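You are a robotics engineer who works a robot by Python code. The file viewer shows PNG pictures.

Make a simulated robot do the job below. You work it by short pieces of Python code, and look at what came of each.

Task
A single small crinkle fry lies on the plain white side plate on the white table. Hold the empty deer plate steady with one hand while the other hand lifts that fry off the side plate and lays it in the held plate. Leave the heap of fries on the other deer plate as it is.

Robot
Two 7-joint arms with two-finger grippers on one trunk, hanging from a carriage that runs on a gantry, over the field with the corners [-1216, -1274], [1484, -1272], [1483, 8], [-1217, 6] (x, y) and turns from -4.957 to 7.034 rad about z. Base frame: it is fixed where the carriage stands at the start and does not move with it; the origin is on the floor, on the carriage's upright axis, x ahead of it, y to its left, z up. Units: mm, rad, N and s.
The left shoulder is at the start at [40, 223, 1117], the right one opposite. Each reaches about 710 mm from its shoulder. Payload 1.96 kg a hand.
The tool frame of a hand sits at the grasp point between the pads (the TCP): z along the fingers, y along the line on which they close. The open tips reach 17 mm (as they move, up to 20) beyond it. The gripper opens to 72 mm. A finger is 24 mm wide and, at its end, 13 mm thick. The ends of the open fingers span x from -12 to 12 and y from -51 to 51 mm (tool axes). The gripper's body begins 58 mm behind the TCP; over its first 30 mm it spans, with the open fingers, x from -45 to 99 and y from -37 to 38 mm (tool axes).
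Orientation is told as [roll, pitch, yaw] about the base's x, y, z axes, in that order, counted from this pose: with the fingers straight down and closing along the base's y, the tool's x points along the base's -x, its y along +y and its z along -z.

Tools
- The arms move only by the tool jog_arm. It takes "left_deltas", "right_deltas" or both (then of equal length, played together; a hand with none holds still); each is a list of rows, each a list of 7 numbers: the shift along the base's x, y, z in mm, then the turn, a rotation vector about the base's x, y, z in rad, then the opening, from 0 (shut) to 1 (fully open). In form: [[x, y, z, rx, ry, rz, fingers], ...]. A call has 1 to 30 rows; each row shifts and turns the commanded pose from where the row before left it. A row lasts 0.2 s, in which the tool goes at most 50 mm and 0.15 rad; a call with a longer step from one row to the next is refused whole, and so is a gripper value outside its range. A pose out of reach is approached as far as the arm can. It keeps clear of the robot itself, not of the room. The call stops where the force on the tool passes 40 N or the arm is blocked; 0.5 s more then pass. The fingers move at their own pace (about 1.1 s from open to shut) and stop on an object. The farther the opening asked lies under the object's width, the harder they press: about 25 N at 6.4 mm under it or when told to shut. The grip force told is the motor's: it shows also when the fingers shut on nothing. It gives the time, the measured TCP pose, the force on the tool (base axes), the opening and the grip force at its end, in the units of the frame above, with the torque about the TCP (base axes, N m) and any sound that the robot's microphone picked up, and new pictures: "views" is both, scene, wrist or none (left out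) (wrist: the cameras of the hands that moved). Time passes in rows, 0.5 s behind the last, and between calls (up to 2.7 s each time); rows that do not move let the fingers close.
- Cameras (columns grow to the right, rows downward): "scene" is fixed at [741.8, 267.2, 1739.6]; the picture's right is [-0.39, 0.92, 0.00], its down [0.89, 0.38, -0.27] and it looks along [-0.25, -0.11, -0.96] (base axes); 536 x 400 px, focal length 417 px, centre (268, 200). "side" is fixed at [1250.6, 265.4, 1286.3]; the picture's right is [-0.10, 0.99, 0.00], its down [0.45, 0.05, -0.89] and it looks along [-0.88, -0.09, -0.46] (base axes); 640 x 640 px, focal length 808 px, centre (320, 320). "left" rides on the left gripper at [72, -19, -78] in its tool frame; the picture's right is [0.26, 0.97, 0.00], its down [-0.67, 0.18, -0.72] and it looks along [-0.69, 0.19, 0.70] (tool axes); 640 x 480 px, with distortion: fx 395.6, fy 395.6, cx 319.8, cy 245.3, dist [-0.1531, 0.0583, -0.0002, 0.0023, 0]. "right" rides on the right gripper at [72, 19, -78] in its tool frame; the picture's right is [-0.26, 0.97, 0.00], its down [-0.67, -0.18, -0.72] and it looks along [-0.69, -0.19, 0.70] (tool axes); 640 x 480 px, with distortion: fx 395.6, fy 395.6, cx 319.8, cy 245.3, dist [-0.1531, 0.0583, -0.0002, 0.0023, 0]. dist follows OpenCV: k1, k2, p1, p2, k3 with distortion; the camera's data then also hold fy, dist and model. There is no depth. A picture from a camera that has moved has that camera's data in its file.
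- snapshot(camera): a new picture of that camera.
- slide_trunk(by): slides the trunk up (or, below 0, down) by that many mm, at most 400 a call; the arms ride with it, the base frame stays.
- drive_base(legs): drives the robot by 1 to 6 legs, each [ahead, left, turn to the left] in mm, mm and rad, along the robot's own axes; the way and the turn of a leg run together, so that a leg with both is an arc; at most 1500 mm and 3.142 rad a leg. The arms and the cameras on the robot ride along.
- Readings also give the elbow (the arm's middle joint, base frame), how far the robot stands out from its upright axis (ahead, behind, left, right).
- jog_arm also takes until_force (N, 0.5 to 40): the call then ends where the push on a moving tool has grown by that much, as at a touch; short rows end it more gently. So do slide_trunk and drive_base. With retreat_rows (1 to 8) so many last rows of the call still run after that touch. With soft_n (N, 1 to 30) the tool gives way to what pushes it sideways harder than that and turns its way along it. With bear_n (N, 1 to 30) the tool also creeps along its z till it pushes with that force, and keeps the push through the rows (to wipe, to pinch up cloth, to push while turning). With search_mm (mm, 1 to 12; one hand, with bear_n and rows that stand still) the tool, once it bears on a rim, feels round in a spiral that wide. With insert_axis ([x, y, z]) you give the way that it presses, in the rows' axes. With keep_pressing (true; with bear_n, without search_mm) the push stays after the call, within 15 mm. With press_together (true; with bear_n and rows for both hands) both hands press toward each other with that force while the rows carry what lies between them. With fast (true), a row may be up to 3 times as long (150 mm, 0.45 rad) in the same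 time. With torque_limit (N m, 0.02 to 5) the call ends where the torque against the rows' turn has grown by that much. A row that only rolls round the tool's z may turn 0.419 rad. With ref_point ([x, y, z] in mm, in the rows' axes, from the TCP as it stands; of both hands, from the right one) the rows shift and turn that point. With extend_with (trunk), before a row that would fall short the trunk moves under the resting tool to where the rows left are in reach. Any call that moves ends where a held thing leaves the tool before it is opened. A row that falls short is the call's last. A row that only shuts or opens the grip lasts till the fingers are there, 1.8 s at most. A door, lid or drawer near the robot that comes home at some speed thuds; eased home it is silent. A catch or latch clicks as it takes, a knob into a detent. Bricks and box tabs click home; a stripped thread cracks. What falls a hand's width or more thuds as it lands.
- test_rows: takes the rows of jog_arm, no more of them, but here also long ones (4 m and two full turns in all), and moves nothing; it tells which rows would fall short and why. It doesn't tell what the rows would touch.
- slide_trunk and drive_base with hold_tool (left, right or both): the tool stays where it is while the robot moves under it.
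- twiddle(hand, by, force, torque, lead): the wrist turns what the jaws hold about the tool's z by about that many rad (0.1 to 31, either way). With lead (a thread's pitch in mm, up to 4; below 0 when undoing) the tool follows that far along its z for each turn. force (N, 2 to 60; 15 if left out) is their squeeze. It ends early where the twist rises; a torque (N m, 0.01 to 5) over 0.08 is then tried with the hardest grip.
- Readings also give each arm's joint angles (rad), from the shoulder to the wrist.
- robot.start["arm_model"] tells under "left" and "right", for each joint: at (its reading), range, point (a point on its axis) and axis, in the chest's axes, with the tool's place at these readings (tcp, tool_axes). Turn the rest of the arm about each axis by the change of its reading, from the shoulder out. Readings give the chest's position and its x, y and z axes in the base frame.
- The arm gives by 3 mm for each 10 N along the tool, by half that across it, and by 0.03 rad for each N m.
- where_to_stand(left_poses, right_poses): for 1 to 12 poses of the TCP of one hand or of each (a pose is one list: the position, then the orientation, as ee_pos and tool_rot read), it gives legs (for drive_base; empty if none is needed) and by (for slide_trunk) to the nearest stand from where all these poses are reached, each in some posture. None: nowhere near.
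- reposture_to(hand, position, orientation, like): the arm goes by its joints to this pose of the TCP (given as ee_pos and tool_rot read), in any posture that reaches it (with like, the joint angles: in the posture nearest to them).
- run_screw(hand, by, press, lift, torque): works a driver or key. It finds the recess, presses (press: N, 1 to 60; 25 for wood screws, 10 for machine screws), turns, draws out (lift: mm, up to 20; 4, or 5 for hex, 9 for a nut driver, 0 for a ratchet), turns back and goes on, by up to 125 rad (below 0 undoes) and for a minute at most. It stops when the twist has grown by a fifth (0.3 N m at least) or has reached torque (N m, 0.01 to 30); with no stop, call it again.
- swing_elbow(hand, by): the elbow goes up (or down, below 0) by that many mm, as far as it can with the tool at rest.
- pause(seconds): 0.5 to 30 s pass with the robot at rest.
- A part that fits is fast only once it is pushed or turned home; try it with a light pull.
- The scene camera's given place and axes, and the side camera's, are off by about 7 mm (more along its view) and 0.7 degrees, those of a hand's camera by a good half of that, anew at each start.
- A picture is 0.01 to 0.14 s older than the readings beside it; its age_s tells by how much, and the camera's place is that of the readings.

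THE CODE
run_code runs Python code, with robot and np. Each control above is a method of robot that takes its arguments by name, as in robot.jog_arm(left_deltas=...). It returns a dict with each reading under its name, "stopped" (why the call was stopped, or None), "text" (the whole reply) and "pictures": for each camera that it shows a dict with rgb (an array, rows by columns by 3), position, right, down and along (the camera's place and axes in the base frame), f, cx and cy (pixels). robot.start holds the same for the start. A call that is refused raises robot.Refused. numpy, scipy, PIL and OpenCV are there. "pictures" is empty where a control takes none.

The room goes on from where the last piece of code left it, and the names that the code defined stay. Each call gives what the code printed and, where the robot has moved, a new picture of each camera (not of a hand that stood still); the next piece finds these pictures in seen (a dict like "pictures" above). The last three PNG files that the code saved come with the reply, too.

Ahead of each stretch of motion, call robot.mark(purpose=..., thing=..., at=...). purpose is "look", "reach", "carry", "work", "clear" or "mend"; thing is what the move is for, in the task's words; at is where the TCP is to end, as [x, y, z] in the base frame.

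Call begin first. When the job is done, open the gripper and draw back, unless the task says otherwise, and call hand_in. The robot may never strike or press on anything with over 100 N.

Request:
begin()

```text
The code runs in /workdir/runs/start0.
time: 0.0
left_ee_pos: [327.9, 356.6, 1122.4]
left_tool_rot: [0.0, -0.001, 0.0]
left_contact_force: [0.0, 0.1, 0.2]
left_moment: [0.01, -0.02, -0.04]
left_opening: 72.0
left_grip_force: 0.0
left_joint angles: [2.96, -0.084, -0.651, 1.84, -0.461, -1.168, -0.206]
left_elbow: [106.6, 216.2, 1372.0]
right_ee_pos: [366.7, -12.2, 1135.4]
right_tool_rot: [0.0, 0.0, -0.001]
right_contact_force: [-0.4, 0.4, -0.5]
right_moment: [0.01, -0.01, 0.01]
right_opening: 71.9
right_grip_force: 0.1
right_joint angles: [2.751, -0.148, 0.768, 1.41, 0.653, -1.293, 0.131]
right_elbow: [156.5, -166.2, 1345.1]
trunk travel left (down, up): [-440.0, 400.0]
robot x, y, heading: [-1.2, 1.7, 0.0]
stands out: [413.0, 94.0, 408.0, 281.0]
chest position: [-0.4, 0.8, 1117.2]
chest axes: [[1.0, 0.0, 0.0], [0.0, 1.0, 0.0], [0.0, 0.0, 1.0]]
at 0 s; pictures: scene, right, left, side
```

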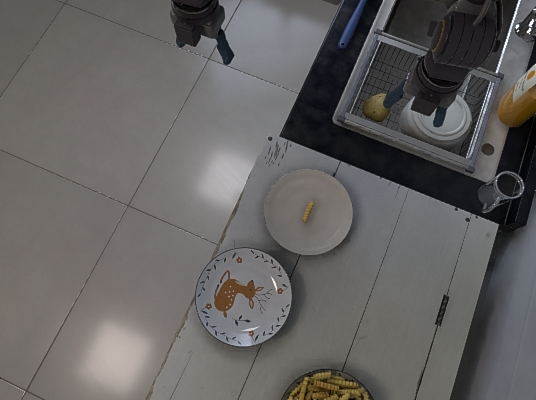

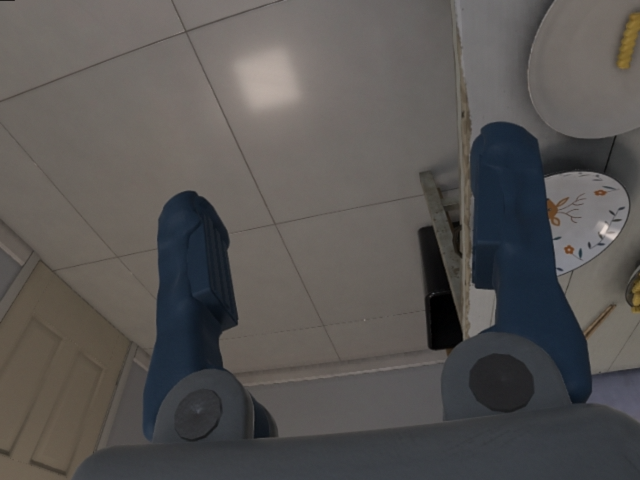

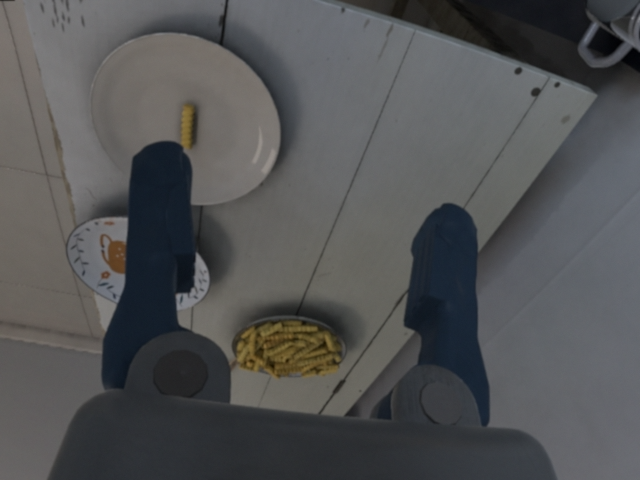

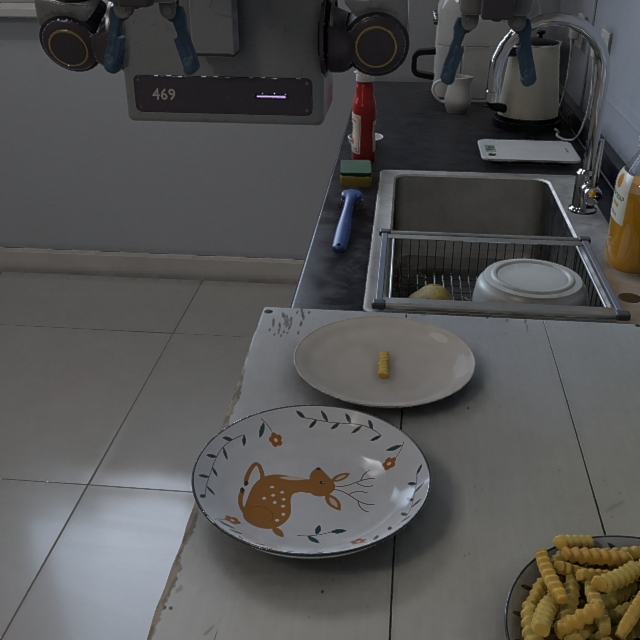

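```python
import cv2, json
from PIL import Image
S=robot.start
print(S.keys())
P=S['pictures']
for k,v in P.items():
    print(k,{a:(b if a!='rgb' else b.shape) for a,b in v.items()})
print(json.dumps(S['arm_model']))
def crop(p,box,s,name):
    im=Image.fromarray(np.asarray(p['rgb']).astype(np.uint8)).crop(box)
    im=im.resize((im.width*s,im.height*s),Image.BICUBIC); im.save(name)
crop(P['scene'],(180,150,380,360),5,'a.png')
crop(P['side'],(170,290,500,580),3,'b.png')
crop(P['left'],(50,10,360,330),3,'c.png')
```

```text
dict_keys(['stopped', 'text', 'time', 'left_ee_pos', 'left_tool_rot', 'left_contact_force', 'left_moment', 'left_opening', 'left_grip_force', 'left_joint angles', 'left_elbow', 'right_ee_pos', 'right_tool_rot', 'right_contact_force', 'right_moment', 'right_opening', 'right_grip_force', 'right_joint angles', 'right_elbow', 'trunk travel left (down, up)', 'robot x, y, heading', 'stands out', 'chest position', 'chest axes', 'pictures', 'arm_model'])
scene {'position': array([ 741.8,  267.2, 1739.6]), 'right': array([-0.3917,  0.9201,  0.    ]), 'down': array([ 0.8851,  0.3768, -0.2731]), 'along': array([-0.2512, -0.107 , -0.962 ]), 'f': 417.3, 'cx': 268.0, 'cy': 200.0, 'age_s': 0.035, 'rgb': (400, 536, 3)}
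right {'position': array([ 296.6,    8.1, 1212.8]), 'right': array([ 2.611e-01,  9.653e-01, -1.000e-04]), 'down': array([ 0.6737, -0.1822,  0.7162]), 'along': array([ 0.6913, -0.187 , -0.6979]), 'f': 395.6, 'cx': 319.8, 'cy': 245.3, 'fy': 395.6, 'dist': array([-0.1531,  0.0583, -0.0002,  0.0023,  0.    ]), 'model': 'radial', 'age_s': 0.027, 'rgb': (480, 640, 3)}
left {'position': array([ 255.9,  338.6, 1202.4]), 'right': array([-2.617e-01,  9.652e-01,  9.000e-04]), 'down': array([0.6753, 0.1825, 0.7146]), 'along': array([ 0.6895,  0.1876, -0.6995]), 'f': 395.6, 'cx': 319.8, 'cy': 245.3, 'fy': 395.6, 'dist': array([-0.1531,  0.0583, -0.0002,  0.0023,  0.    ]), 'model': 'radial', 'age_s': 0.037, 'rgb': (480, 640, 3)}
side {'position': array([1250.6,  265.4, 1286.3]), 'right': array([-0.1034,  0.9946,  0.    ]), 'down': array([ 0.4547,  0.0473, -0.8894]), 'along': array([-0.8846, -0.0919, -0.4571]), 'f': 807.5, 'cx': 320.0, 'cy': 320.0, 'age_s': 0.025, 'rgb': (640, 640, 3)}
{"left": {"at": [2.96008, -0.08325, -0.65083, 1.8394, -0.46164, -1.16815, -0.20543], "range": [[-1.15192, 2.96706], [-0.40143, 2.56563], [-2.56563, 2.56563], [0.03491, 2.51327], [-1.46608, 1.46608], [-2.00713, 2.00713], [-3.00197, 3.00197]], "point": [[40.0, 157.9, 0.0], [40.0, 222.7, 0.0], [54.1, 216.2, 76.6], [108.9, 217.8, 252.8], [265.5, 343.2, 206.8], [328.0, 356.2, 179.6], [328.0, 356.2, 124.6]], "axis": [[0.0, -1.0, 0.0], [-0.9836, 0.0, 0.1806], [-0.1799, 0.0832, -0.9802], [-0.5839, 0.7929, 0.1745], [0.3836, 0.08, 0.92], [0.2041, -0.979, 0.0], [0.0, 0.0, 1.0]], "slides": [false, false, false, false, false, false, false], "tcp": [328.0, 356.2, 6.6], "tool_axes": [[-1.0, 0.0, 0.0], [0.0, 1.0, 0.0], [0.0, 0.0, -1.0]]}, "right": {"at": [2.75134, -0.14818, 0.76812, 1.40953, 0.65293, -1.29346, 0.1302],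 "range": [[-1.15192, 2.96706], [-0.40143, 2.56563], [-2.56563, 2.56563], [0.03491, 2.51327], [-1.46608, 1.46608], [-2.00713, 2.00713], [-3.00197, 3.00197]], "point": [[40.0, -157.9, 0.0], [40.0, -222.7, 0.0], [69.4, -211.1, 71.5], [155.4, -165.1, 228.1], [301.3, -20.9, 210.6], [367.5, -12.2, 191.6], [367.6, -12.2, 136.6]], "axis": [[0.0, -1.0, 0.0], [0.9248, 0.0, -0.3805], [0.3763, 0.1477, 0.9146], [-0.683, 0.7113, 0.1661], [-0.2709, -0.0355, -0.9619], [0.1304, -0.9915, -0.0002], [0.0006, 0.0002, -1.0]], "slides": [false, false, false, false, false, false, false], "tcp": [367.6, -12.2, 18.6], "tool_axes": [[-1.0, -0.0007, -0.0006], [-0.0007, 1.0, 0.0002], [0.0006, 0.0002, -1.0]]}}
at 0 s; pictures: a.png, b.png, c.png
```

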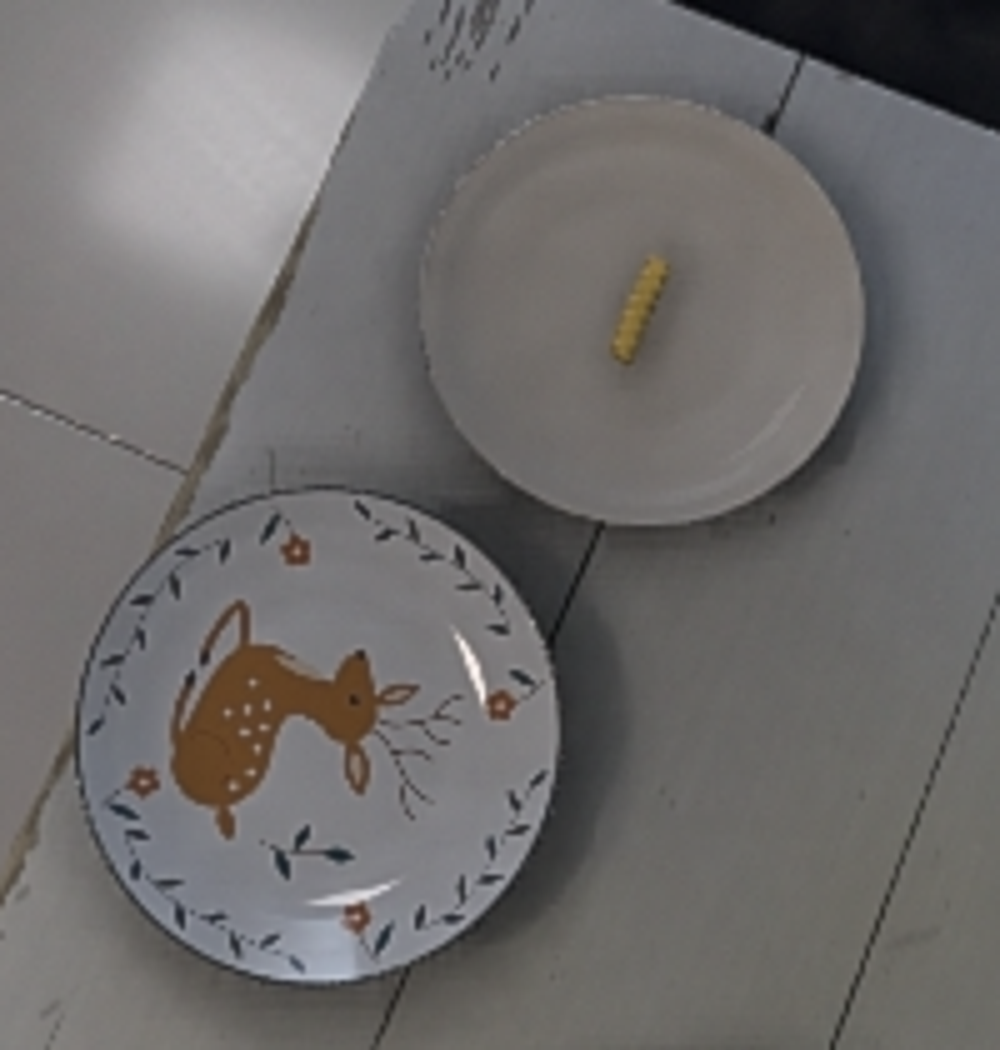

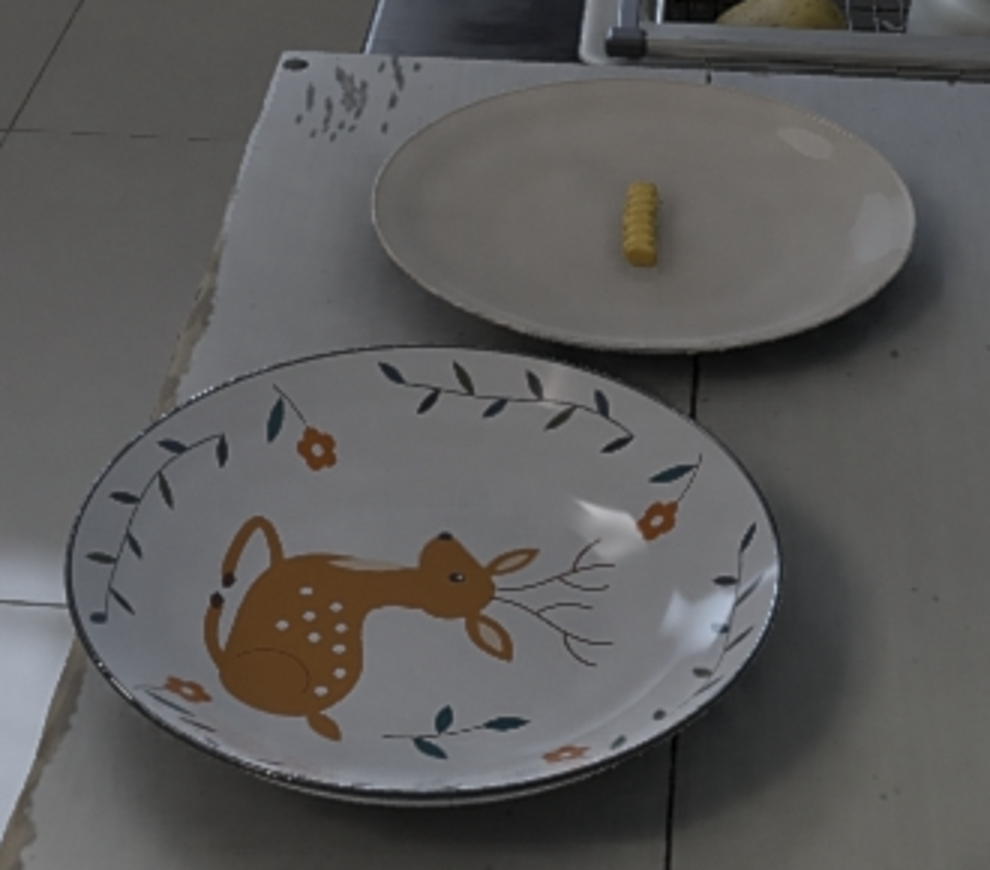

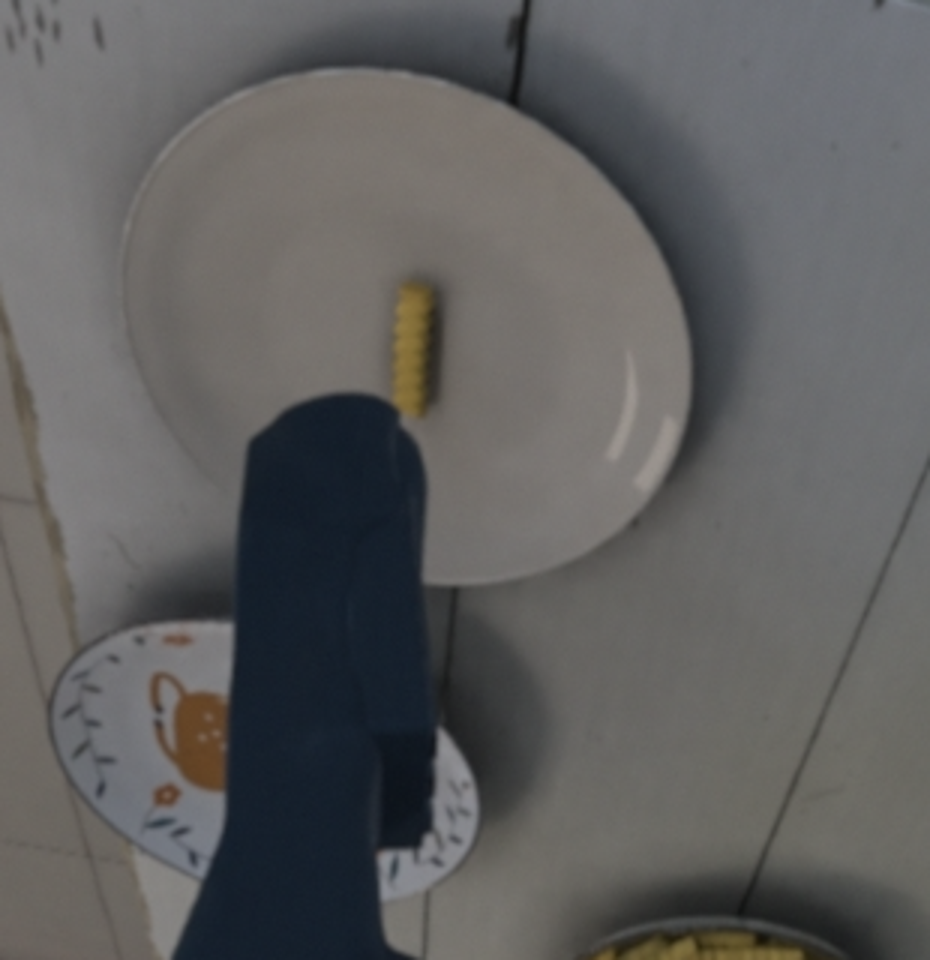

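```python
def ray(p,u,v):
    if 'dist' in p:
        K=np.array([[p['f'],0,p['cx']],[0,p['fy'],p['cy']],[0,0,1]])
        x,y=cv2.undistortPointsIter(np.array([[[u,v]]],float),K,np.array(p['dist']),None,None,(3,50,1e-8))[0,0]
    else: x,y=(u-p['cx'])/p['f'],(v-p['cy'])/p['f']
    d=x*p['right']+y*p['down']+p['along']
    return np.array(p['position']),d/np.linalg.norm(d)
def proj(p,X):
    X=np.atleast_2d(X)-p['position']
    x=X@p['right']/(X@p['along']); y=X@p['down']/(X@p['along'])
    if 'dist' in p:
        k1,k2,p1,p2,k3=p['dist']; r=x*x+y*y; g=1+k1*r+k2*r*r+k3*r**3
        x,y=x*g+2*p1*x*y+p2*(r+2*x*x), y*g+p1*(r+2*y*y)+2*p2*x*y
    return np.c_[p['cx']+p['f']*x,p['cy']+p['f']*y]
def tri(obs):
    A=np.zeros((3,3));b=np.zeros(3)
    for p,u,v in obs:
        o,d=ray(p,u,v);M=np.eye(3)-np.outer(d,d);A+=M;b+=M@o
    X=np.linalg.solve(A,b)
    return X,[np.round(proj(p,X)[0]-[u,v],1) for p,u,v in obs]
def onz(p,u,v,z):
    o,d=ray(p,u,v);return o+d*(z-o[2])/d[2]
sc=lambda x,y:(P['scene'],180+x/5,150+y/5)
si=lambda x,y:(P['side'],170+x/3,290+y/3)
le=lambda x,y:(P['left'],50+x/3,10+y/3)
for n,o in dict(fry=[sc(640,310),si(641,220),le(413,348)],fryfar=[sc(657,258),si(643,186),le(416,284)],
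   flower1=[sc(295,550),si(316,449),le(178,639)],flower2=[sc(143,781),si(187,689),le(166,795)],
   flower3=[sc(500,706),si(657,521),(P['right'],601,193)],flower4=[sc(357,916),si(566,754),(P['right'],570,250)],
   eye=[sc(354,699),si(457,577)],nose=[sc(361,655),si(445,537)],
   screw=[(P['scene'],270.5,138.5),si(294,65)]).items():
    print(n,*tri(o))
crop(P['right'],(440,0,640,330),3,'a.png')
crop(P['scene'],(240,110,520,260),4,'b.png')
crop(P['left'],(0,0,640,200),2,'c.png')
```

```text
fry [488.41298278 257.68717398 836.51070111] [array([ 0.5, -3.6]), array([1.6, 5.4]), array([-0.8,  5.3])]
fryfar [463.2971151  256.99869954 836.82322257] [array([ 0.9, -3.3]), array([1., 5.]), array([-1.3,  5.2])]
flower1 [648.64724573 161.77775043 842.90949457] [array([ 0.9, -2.9]), array([0.4, 5.8]), array([-0.7,  3.8])]
flower2 [761.14180982 143.37295539 843.92552681] [array([ 1.1, -3. ]), array([-0.7,  6.6]), array([-0.3,  3.4])]
flower3 [672.56869021 270.01910847 843.39254002] [array([ 2.1, -3.6]), array([3.9, 5. ]), array([-3.8,  5.7])]
flower4 [773.95375699 248.93767729 844.07590623] [array([ 2.3, -3.4]), array([3.8, 5.7]), array([-2.9,  4.7])]
eye [702.84659786 210.95292879 847.32538491] [array([-0.2, -0.1]), array([0.6, 0. ])]
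nose [685.08917472 206.00420764 847.4222583 ] [array([-0.4, -0.1]), array([1. , 0.1])]
screw [366.04710001 111.05426026 837.25228586] [array([-1. , -0.3]), array([2. , 0.2])]
at 0 s; pictures: a.png, b.png, c.png
```

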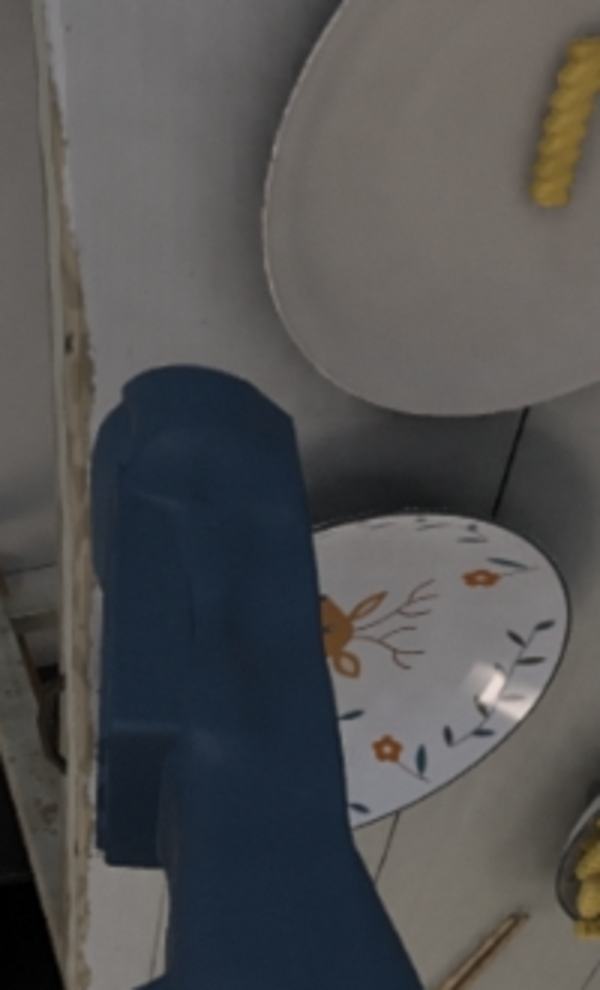

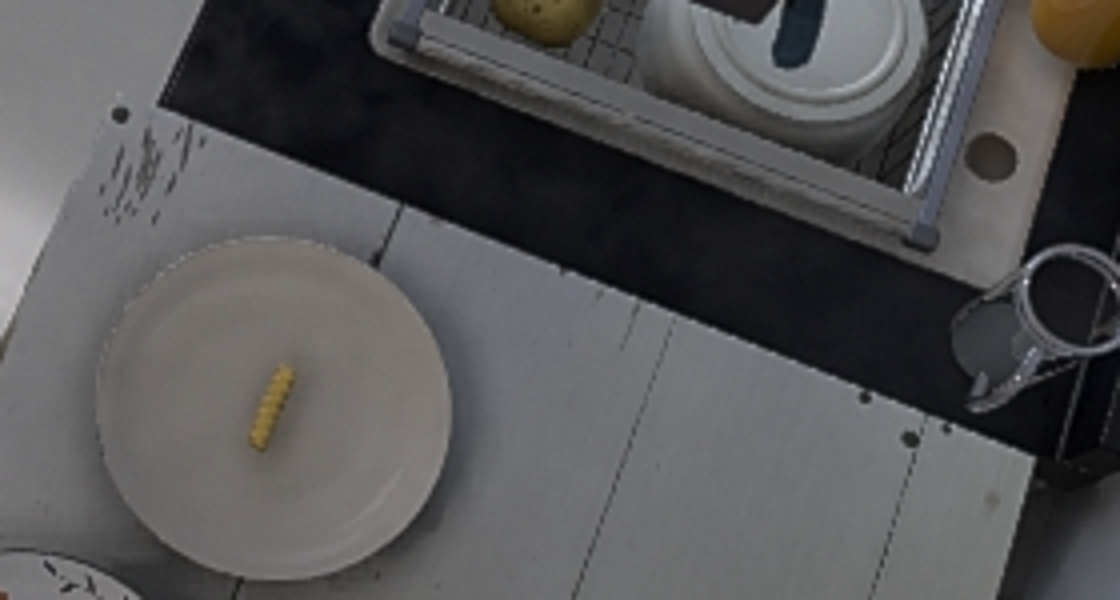

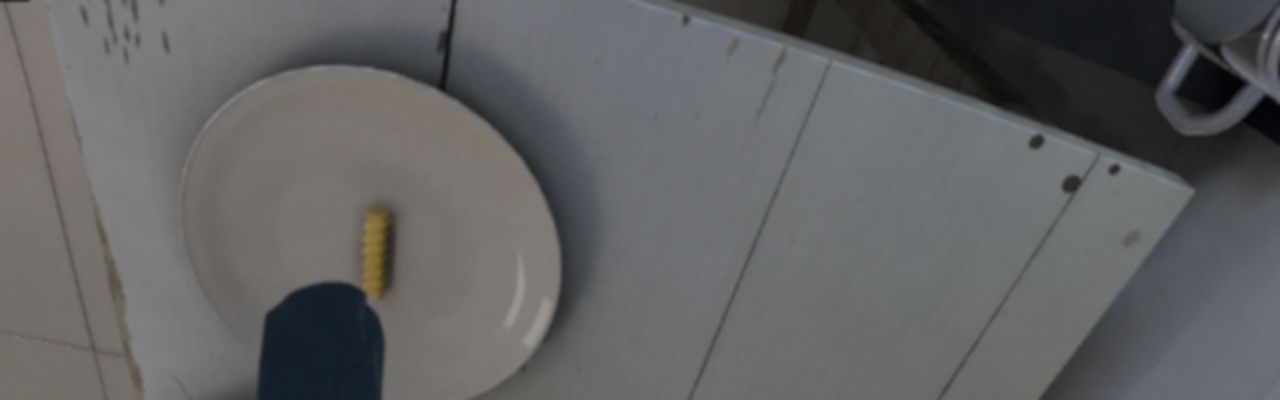

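```python
from scipy.optimize import least_squares
from scipy.spatial.transform import Rotation as Rot
def adj(p,d):
    q=dict(p);B=np.array([p['right'],p['down'],p['along']]).T
    B2=B@Rot.from_rotvec(d[3:]).as_matrix()
    q['position']=p['position']+B@d[:3];q['right'],q['down'],q['along']=B2.T
    return q
Sc=lambda x,y:('scene',180+x/5,150+y/5)
Sc2=lambda x,y:('scene',240+x/4,110+y/4)
Si=lambda x,y:('side',170+x/3,290+y/3)
Le=lambda x,y:('left',50+x/3,10+y/3)
Le2=lambda x,y:('left',x/2,y/2)
Ri=lambda x,y:('right',440+x/3,y/3)
pts=dict(fry=[Sc(640,310),Si(641,222),Le(413,349),Ri(567,123)],
 f1=[Sc(295,550),Si(316,449),Le(178,639)],f2=[Sc(143,781),Si(187,689),Le(166,795)],
 f3=[Sc(500,706),Si(657,521),Ri(481,578)],f4=[Sc(357,916),Si(566,754),Ri(387,749)],
 eye=[Sc(354,699),Si(457,577)],ear1=[Sc(398,694),Si(514,560),Ri(369,606)],ear2=[Sc(358,770),Si(490,638),Ri(347,664)],
 t_screw=[Sc2(120,115),Si(294,65)],t_a=[Sc2(865,397),Le2(1036,142)],t_b=[Sc2(910,439),Le2(1071,184)],t_c=[Sc2(946,429),Le2(1114,169)],
 t_d=[Sc2(992,499),Le2(1130,238)],t_e=[Sc2(562,271),Le2(686,20)],t_f=[Sc(772,519),Si(894,354),Le(636,523)])
rims=dict(deer=[Sc(*a) for a in [(320,487),(76,730),(320,985),(560,735),(160,550),(480,550),(490,912),(145,908)]]+
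 [Si(*a) for a in [(430,346),(68,575),(781,580),(430,795),(190,402),(690,420),(190,742),(690,723)]]+
 [Le(*a) for a in [(51,712),(170,621),(85,647),(100,810),(190,872),(480,810),(440,880)]]+[Ri(*a) for a in [(570,610),(420,511),(500,526),(500,740),(400,812)]],
 white=[Sc(*a) for a in [(640,94),(420,300),(865,315),(645,526),(480,152),(770,132),(490,468),(800,462)]]+
 [Si(*a) for a in [(640,79),(372,205),(916,222),(660,353),(480,318),(820,325),(470,106),(800,107)]]+
 [Le(*a) for a in [(350,67),(122,280),(692,380),(460,585),(515,105),(200,118),(636,515),(620,200)]]+[Ri(*a) for a in [(263,220),(450,415),(340,5),(320,362),(590,387)]])
views={k:(k,P[k]) for k in P}
camn=['scene','side','left','right']
def BA(extra=None):
    names=list(pts)
    x0=np.r_[np.zeros(24),[705,205,865,100],[485,257,845,100],825,np.concatenate([tri([(views[c][1],u,v) for c,u,v in pts[n]])[0] for n in names])]
    def un(x):
        D={c:x[6*i:6*i+6] for i,c in enumerate(camn)}
        C={k:adj(p,D[c]) for k,(c,p) in views.items()}
        return D,C,dict(deer=x[24:28],white=x[28:32]),x[32],{n:x[33+3*i:36+3*i] for i,n in enumerate(names)}
    def res(x):
        D,C,Rm,zt,X=un(x);r=[]
        for c in camn:
            s=1 if c in('scene','side') else .55
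            r+=list(D[c][:3]/(np.array([4.5,4.5,7])*s))+list(D[c][3:]/(0.008*s))
        for n in names:
            for c,u,v in pts[n]: r+=list((proj(C[c],X[n])[0]-[u,v])/0.6)
            if n.startswith('t_'): r.append((X[n][2]-zt)/0.5)
        for n in rims:
            cx,cy,cz,R=Rm[n]
            for c,u,v in rims[n]:
                Y=onz(C[c],u,v,cz);a=np.arctan2(Y[1]-cy,Y[0]-cx)
                q=proj(C[c],np.array([[cx+R*np.cos(t),cy+R*np.sin(t),cz] for t in(a,a+.01)]))
                t=q[1]-q[0];t/=np.linalg.norm(t);e=q[0]-[u,v]
                r.append((t[0]*e[1]-t[1]*e[0])/0.7)
        if extra: r+=list(extra(D,C,Rm,zt,X))
        return np.array(r)
    s=least_squares(res,x0,x_scale='jac')
    cov=np.linalg.inv(s.jac.T@s.jac)
    print('cost',2*s.cost,len(s.fun)-len(x0),'sd',np.sqrt(np.diag(cov))[24:36].round(1))
    return un(s.x)
np.set_printoptions(precision=3,suppress=True)
D,C,Rm,zt,X=BA()
print(D,Rm,zt);[print(k,v.round(1)) for k,v in X.items()]
crop(P['scene'],(160,0,250,80),8,'a.png');crop(P['scene'],(370,60,470,140),8,'b.png');crop(P['side'],(80,0,560,110),3,'c.png')
```

```text
cost 42.572297053272095 88 sd [2.7 2.  2.9 0.6 2.2 1.9 3.  0.5 3.1 2.3 2.  3. ]
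{'scene': array([ 0.204, -3.667,  4.238,  0.008,  0.005, -0.005]), 'side': array([-0.553,  1.132,  0.773, -0.002,  0.004,  0.001]), 'left': array([ 2.178,  0.038, -2.196, -0.   , -0.001,  0.001]), 'right': array([-0.734,  1.668,  4.516, -0.002, -0.001, -0.002])} {'deer': array([706.78 , 204.14 , 858.808,  99.483]), 'white': array([482.654, 259.328, 844.053,  98.415])} 824.5737744304706
fry [482.1 259.  834.6]
f1 [642.3 163.2 841.6]
f2 [754.7 144.8 842.2]
f3 [667.4 269.1 841.2]
f4 [768.5 247.7 841.2]
eye [688.9 211.4 832.9]
ear1 [679.6 227.5 833. ]
ear2 [714.4 223.5 832.4]
t_screw [348.4 109.5 824.6]
t_a [340.1 566.  824.5]
t_b [353.5 596.4 824.5]
t_c [339.6 613.5 824.5]
t_d [369.5 647.4 824.6]
t_e [336.8 383.8 824.6]
t_f [545.2 347.8 824.7]
at 0 s; pictures: a.png, b.png, c.png
```

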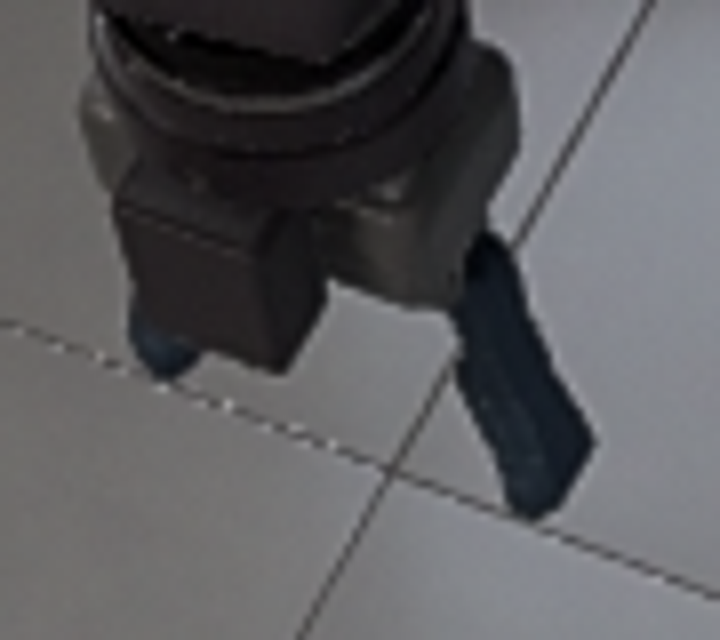

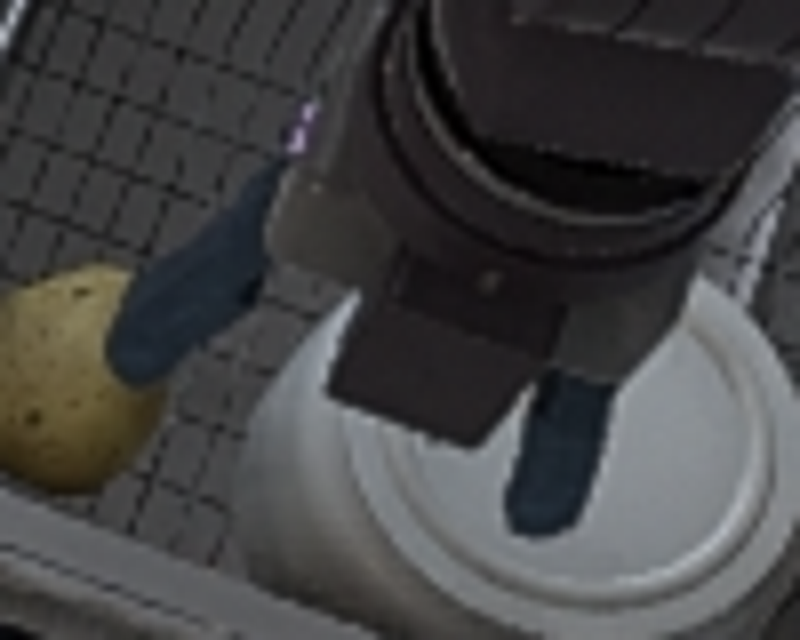

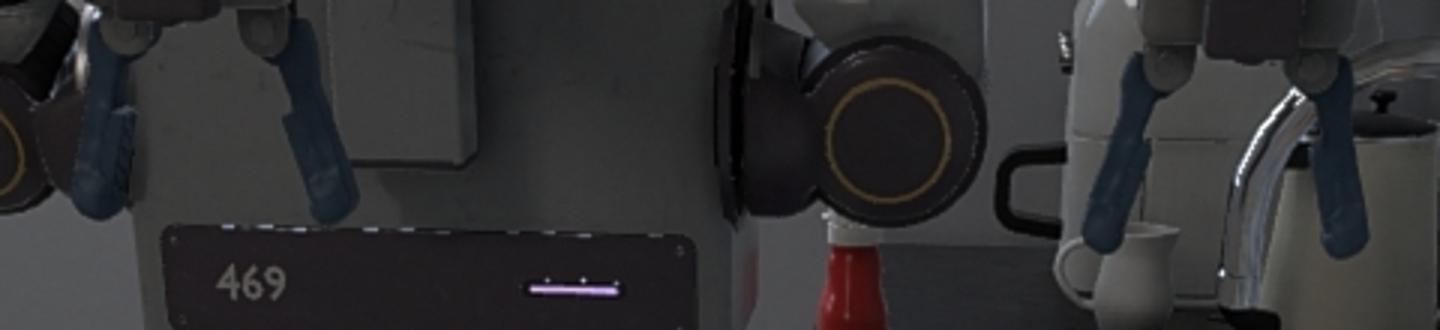

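```python
cen=Rm['deer'][:2]
L=[[Sc(270,530),Si(275,420)],[Sc(524,679),Si(672,473),Ri(507,567)],[Sc(364,511),Si(391,373)],[Sc(381,533),Si(428,402)],[Sc(413,526),Si(463,377)],[Sc(421,559),Si(494,408)],[Sc(460,556),Si(534,383)],[Sc(461,589),Si(559,418)],[Sc(498,595),Si(601,402)],[Sc(498,628),Si(616,444)],[Sc(338,855),Si(507,723)],[Sc(282,865),Si(431,748)],[Sc(204,657),Si(229,579)],[Sc(240,603),Si(260,518)],[Sc(226,822),Si(324,725)]]
for o in L:
    Y,e=tri([(C[c],u,v) for c,u,v in o]);print(round(np.linalg.norm(Y[:2]-cen),1),Y[2].round(1),e)
print('edge',[onz(C[c],u,v,zt).round() for c,u,v in [Sc(190,470),Sc(20,830),Sc(310,210),Si(2,840),Si(70,640),Si(283,52)]])
print('fry ends',[onz(C[c],u,v,836).round(1) for c,u,v in [Sc(658,256),Sc(621,363),Le(416,282),Le(410,417),Ri(587,40),Ri(549,206)]])
R0=np.diag([-1.,1,-1])
def Rof(rpy): return Rot.from_euler('xyz',rpy)
def rimpose(phi,al,r=97,z=856):
    rad=np.array([np.cos(phi),np.sin(phi),0]);p=np.r_[cen,z]+rad*r
    return p,[np.pi/2-al,0,phi+np.pi/2]
for dx in (190,220,250):
  for phi in (-105,-120):
    p,e=rimpose(np.radians(phi),np.radians(42))
    r=robot.test_rows(right_deltas=[list(p-[dx,0,0]-S['right_ee_pos'])+list(Rof(e).as_rotvec())+[.3]])
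    print(dx,phi,p.round(),r['text'])
  r=robot.test_rows(left_deltas=[list(np.array([482-dx,259,851])-S['left_ee_pos'])+[0,0,0,.4],[0,0,60,0,0,0,.1],[225,-55,0,0,0,0,.1],[0,0,-57,0,0,0,.1]])
  print(dx,'left',r['text'])
p,e=rimpose(np.radians(-115),np.radians(42))
print(robot.where_to_stand(left_poses=[[482,259,851,0,0,0],[707,204,854,0,0,0],[707,204,930,0,0,0]],right_poses=[list(p)+e]*3)['text'])
```

```text
86.1 849.7 [array([-0.1, -0. ]), array([0.3, 0. ])]
86.5 849.8 [array([-0.5,  0.1]), array([ 0.4, -0. ]), array([ 0.5, -0.4])]
92.1 854.1 [array([-0.2, -0. ]), array([0.6, 0. ])]
85.6 847.3 [array([0.3, 0.1]), array([-0.7, -0.1])]
92.5 852.4 [array([-0.,  0.]), array([ 0., -0.])]
82.3 849.0 [array([0.5, 0.2]), array([-1.2, -0.1])]
91.9 854.4 [array([-0.2, -0. ]), array([0.4, 0. ])]
82.9 850.2 [array([0.5, 0.2]), array([-1.2, -0.1])]
92.1 854.8 [array([-0.1, -0. ]), array([0.2, 0. ])]
85.2 847.8 [array([-0.1,  0. ]), array([0.2, 0. ])]
50.6 833.5 [array([0., 0.]), array([-0., -0.])]
56.2 834.6 [array([0.1, 0.1]), array([-0.3, -0. ])]
59.2 834.3 [array([0., 0.]), array([-0.1, -0. ])]
64.3 836.5 [array([0., 0.]), array([-0.1, -0. ])]
54.0 834.1 [array([-0.1, -0. ]), array([0.3, 0. ])]
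edge [array([627., 104., 825.]), array([793., 104., 825.]), array([496., 103., 825.]), array([797., 104., 825.]), array([718., 103., 825.]), array([337., 103., 825.])]
fry ends [array([456.7, 257.6, 836. ]), array([509.1, 260.7, 836. ]), array([455.7, 258.9, 836. ]), array([509.7, 259.5, 836. ]), array([457. , 256.6, 836. ]), array([508.1, 259.3, 836. ])]
190 -105 [682. 110. 856.] every row is in reach
190 -120 [658. 120. 856.] every row is in reach
190 left every row is in reach
220 -105 [682. 110. 856.] every row is in reach
220 -120 [658. 120. 856.] every row is in reach
220 left every row is in reach
250 -105 [682. 110. 856.] every row is in reach
250 -120 [658. 120. 856.] every row is in reach
250 left left hand would fall short: row 1, 2 (row 1: the arm would meet the robot's body; short by 53.0 mm and 0.0 rad; another posture of the arm reaches the last pose; with extend_with the robot looks for a place from which the rows are in reach)
legs: [[300.0, 0.0, 0.0]]
by: 100.0
at 0 s; pictures: scene, side
```

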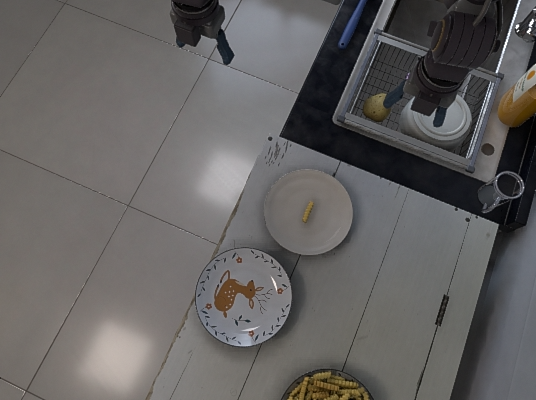

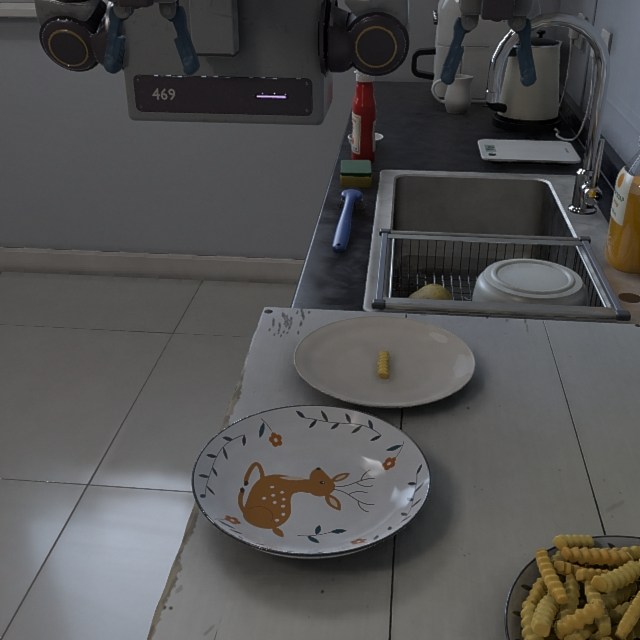

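```python
def path_rows(p0,R0_,g0,ctrl,R1,g1,n,turn_end=0.85):
    """Bezier from p0 through control points, eased; turn and opening on the way"""
    from math import comb
    Q=np.array([p0]+list(ctrl),float);m=len(Q)-1
    rv=(R1*R0_.inv()).as_rotvec();rows=[];pp=Q[0];sp=0
    for i in range(1,n+1):
        t=i/n;s=t*t*(3-2*t)
        p=sum(comb(m,k)*s**k*(1-s)**(m-k)*Q[k] for k in range(m+1))
        u=min(1,t/turn_end);u=u*u*(3-2*u)
        rows.append([float(a) for a in list(p-pp)+list(rv*(u-sp))+[g0+(g1-g0)*u]]);pp=p;sp=u
    return rows
phi=np.radians(-118);al=np.radians(40)
G,eG=rimpose(phi,al);RG=Rof(eG);TG=RG.as_matrix()@R0
print(G,TG)
pre=G-TG[:,2]*45
robot.mark(purpose="reach",thing="empty deer plate",at=[float(a) for a in G])
r=robot.drive_base(legs=[[200,0,0]]);print(r['text'])
if not r['stopped']:
    rows=path_rows(r['right_ee_pos'],Rof(r['right_tool_rot']),1,[pre-TG[:,2]*90,pre],RG,20/72,14)
    t=robot.test_rows(right_deltas=rows);print(t['text'])
    if 'every row' in t['text']:
        r=robot.jog_arm(right_deltas=rows);print(r['text'])
```

```text
[661.241 118.494 856.   ] [[-0.883  0.302  0.36 ]
 [ 0.469  0.568  0.676]
 [-0.     0.766 -0.643]]
time: 1.9
left_ee_pos: [529.9, 355.1, 1122.7]
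left_tool_rot: [0.0, -0.001, -0.001]
left_contact_force: [0.1, 0.3, 0.1]
left_moment: [-0.01, 0.0, -0.03]
left_opening: 72.0
left_grip_force: 0.0
left_joint angles: [2.96, -0.084, -0.651, 1.84, -0.461, -1.168, -0.206]
left_elbow: [310.2, 218.0, 1370.0]
right_ee_pos: [568.9, -13.7, 1135.0]
right_tool_rot: [0.0, 0.0, -0.003]
right_contact_force: [0.5, -0.5, -0.4]
right_moment: [-0.01, 0.01, 0.0]
right_opening: 71.9
right_grip_force: 0.1
right_joint angles: [2.751, -0.148, 0.768, 1.41, 0.653, -1.293, 0.131]
right_elbow: [355.4, -162.7, 1346.8]
trunk travel left (down, up): [-440.0, 400.0]
robot x, y, heading: [199.1, -1.3, -0.001]
stands out: [413.0, 94.0, 408.0, 281.0]
chest position: [200.1, -0.5, 1115.7]
chest axes: [[1.0, -0.0019, 0.0003], [0.0019, 1.0, 0.0], [-0.0003, 0.0, 1.0]]
every row is in reach
time: 5.0
left_ee_pos: [530.3, 355.2, 1122.6]
left_tool_rot: [0.0, -0.001, -0.001]
left_contact_force: [0.6, -0.1, -0.2]
left_moment: [0.01, 0.0, 0.02]
left_opening: 72.0
left_grip_force: 0.1
left_joint angles: [2.96, -0.084, -0.651, 1.84, -0.461, -1.168, -0.206]
left_elbow: [307.9, 215.9, 1368.5]
right_ee_pos: [643.2, 89.0, 885.5]
right_tool_rot: [0.873, -0.003, -0.485]
right_contact_force: [-0.1, -0.2, -0.5]
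right_moment: [0.02, 0.0, 0.01]
right_opening: 21.1
right_grip_force: 0.0
right_joint angles: [1.812, 0.113, 0.881, 1.606, 0.106, 0.15, 0.422]
right_elbow: [500.0, -232.8, 1160.8]
right joints allow a turn about the tool's z of: [3.665, -4.014]
trunk travel left (down, up): [-440.0, 400.0]
robot x, y, heading: [201.4, 1.1, -0.0]
stands out: [468.0, 94.0, 408.0, 295.0]
chest position: [200.4, -0.4, 1115.7]
chest axes: [[1.0, -0.0019, 0.0], [0.0019, 1.0, 0.0001], [0.0, -0.0001, 1.0]]
at 5 s; pictures: scene, right, left, side
```

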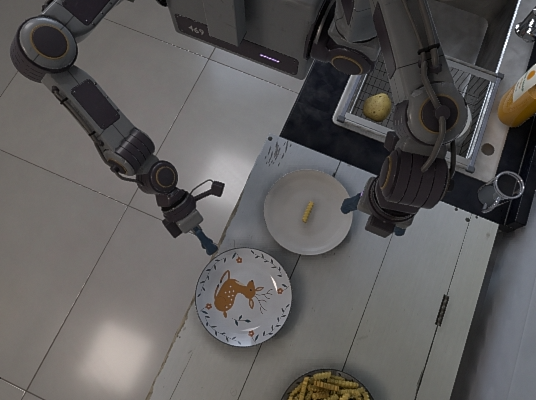

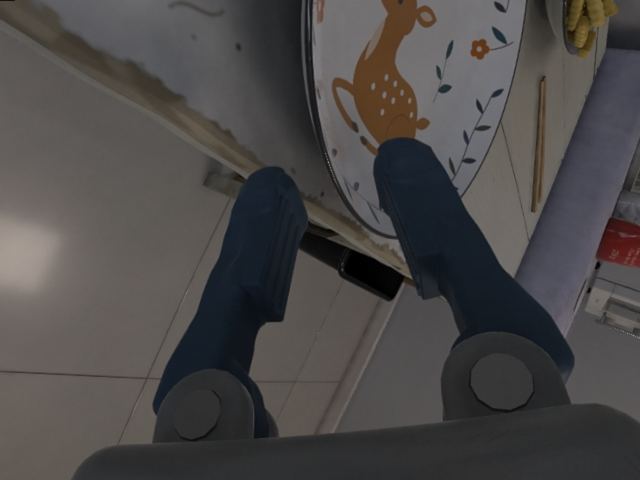

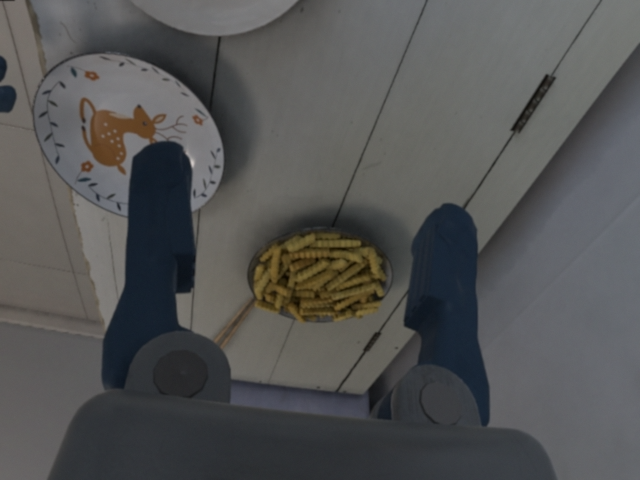

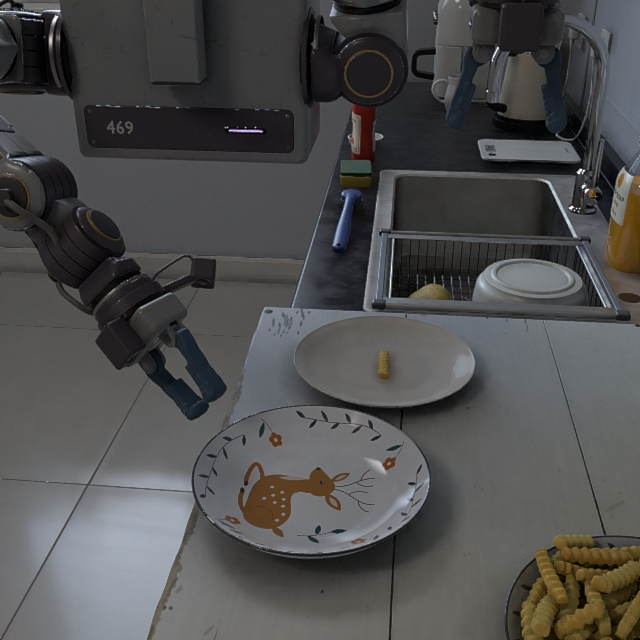

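```python
P2=dict(seen);r2=r
crop(P2['right'],(220,0,560,330),3,'a.png');crop(P2['left'],(0,30,240,230),4,'b.png');crop(P2['side'],(120,300,300,480),6,'c.png')
for k in('left','right'):print({a:b for a,b in P2[k].items() if a!='rgb'})
```

```text
{'position': array([ 456.9,  337.4, 1202.3]), 'right': array([-0.26 ,  0.965, -0.   ]), 'down': array([0.675, 0.182, 0.715]), 'along': array([ 0.691,  0.186, -0.699]), 'f': 395.6, 'cx': 319.8, 'cy': 245.3, 'fy': 395.6, 'dist': array([-0.153,  0.058, -0.   ,  0.002,  0.   ]), 'model': 'radial', 'age_s': 0.034}
{'position': array([557.4,  80.3, 951.5]), 'right': array([0.519, 0.427, 0.74 ]), 'down': array([ 0.285, -0.903,  0.321]), 'along': array([ 0.805,  0.045, -0.591]), 'f': 395.6, 'cx': 319.8, 'cy': 245.3, 'fy': 395.6, 'dist': array([-0.153,  0.058, -0.   ,  0.002,  0.   ]), 'model': 'radial', 'age_s': 0.024}
at 5 s; pictures: a.png, b.png, c.png
```

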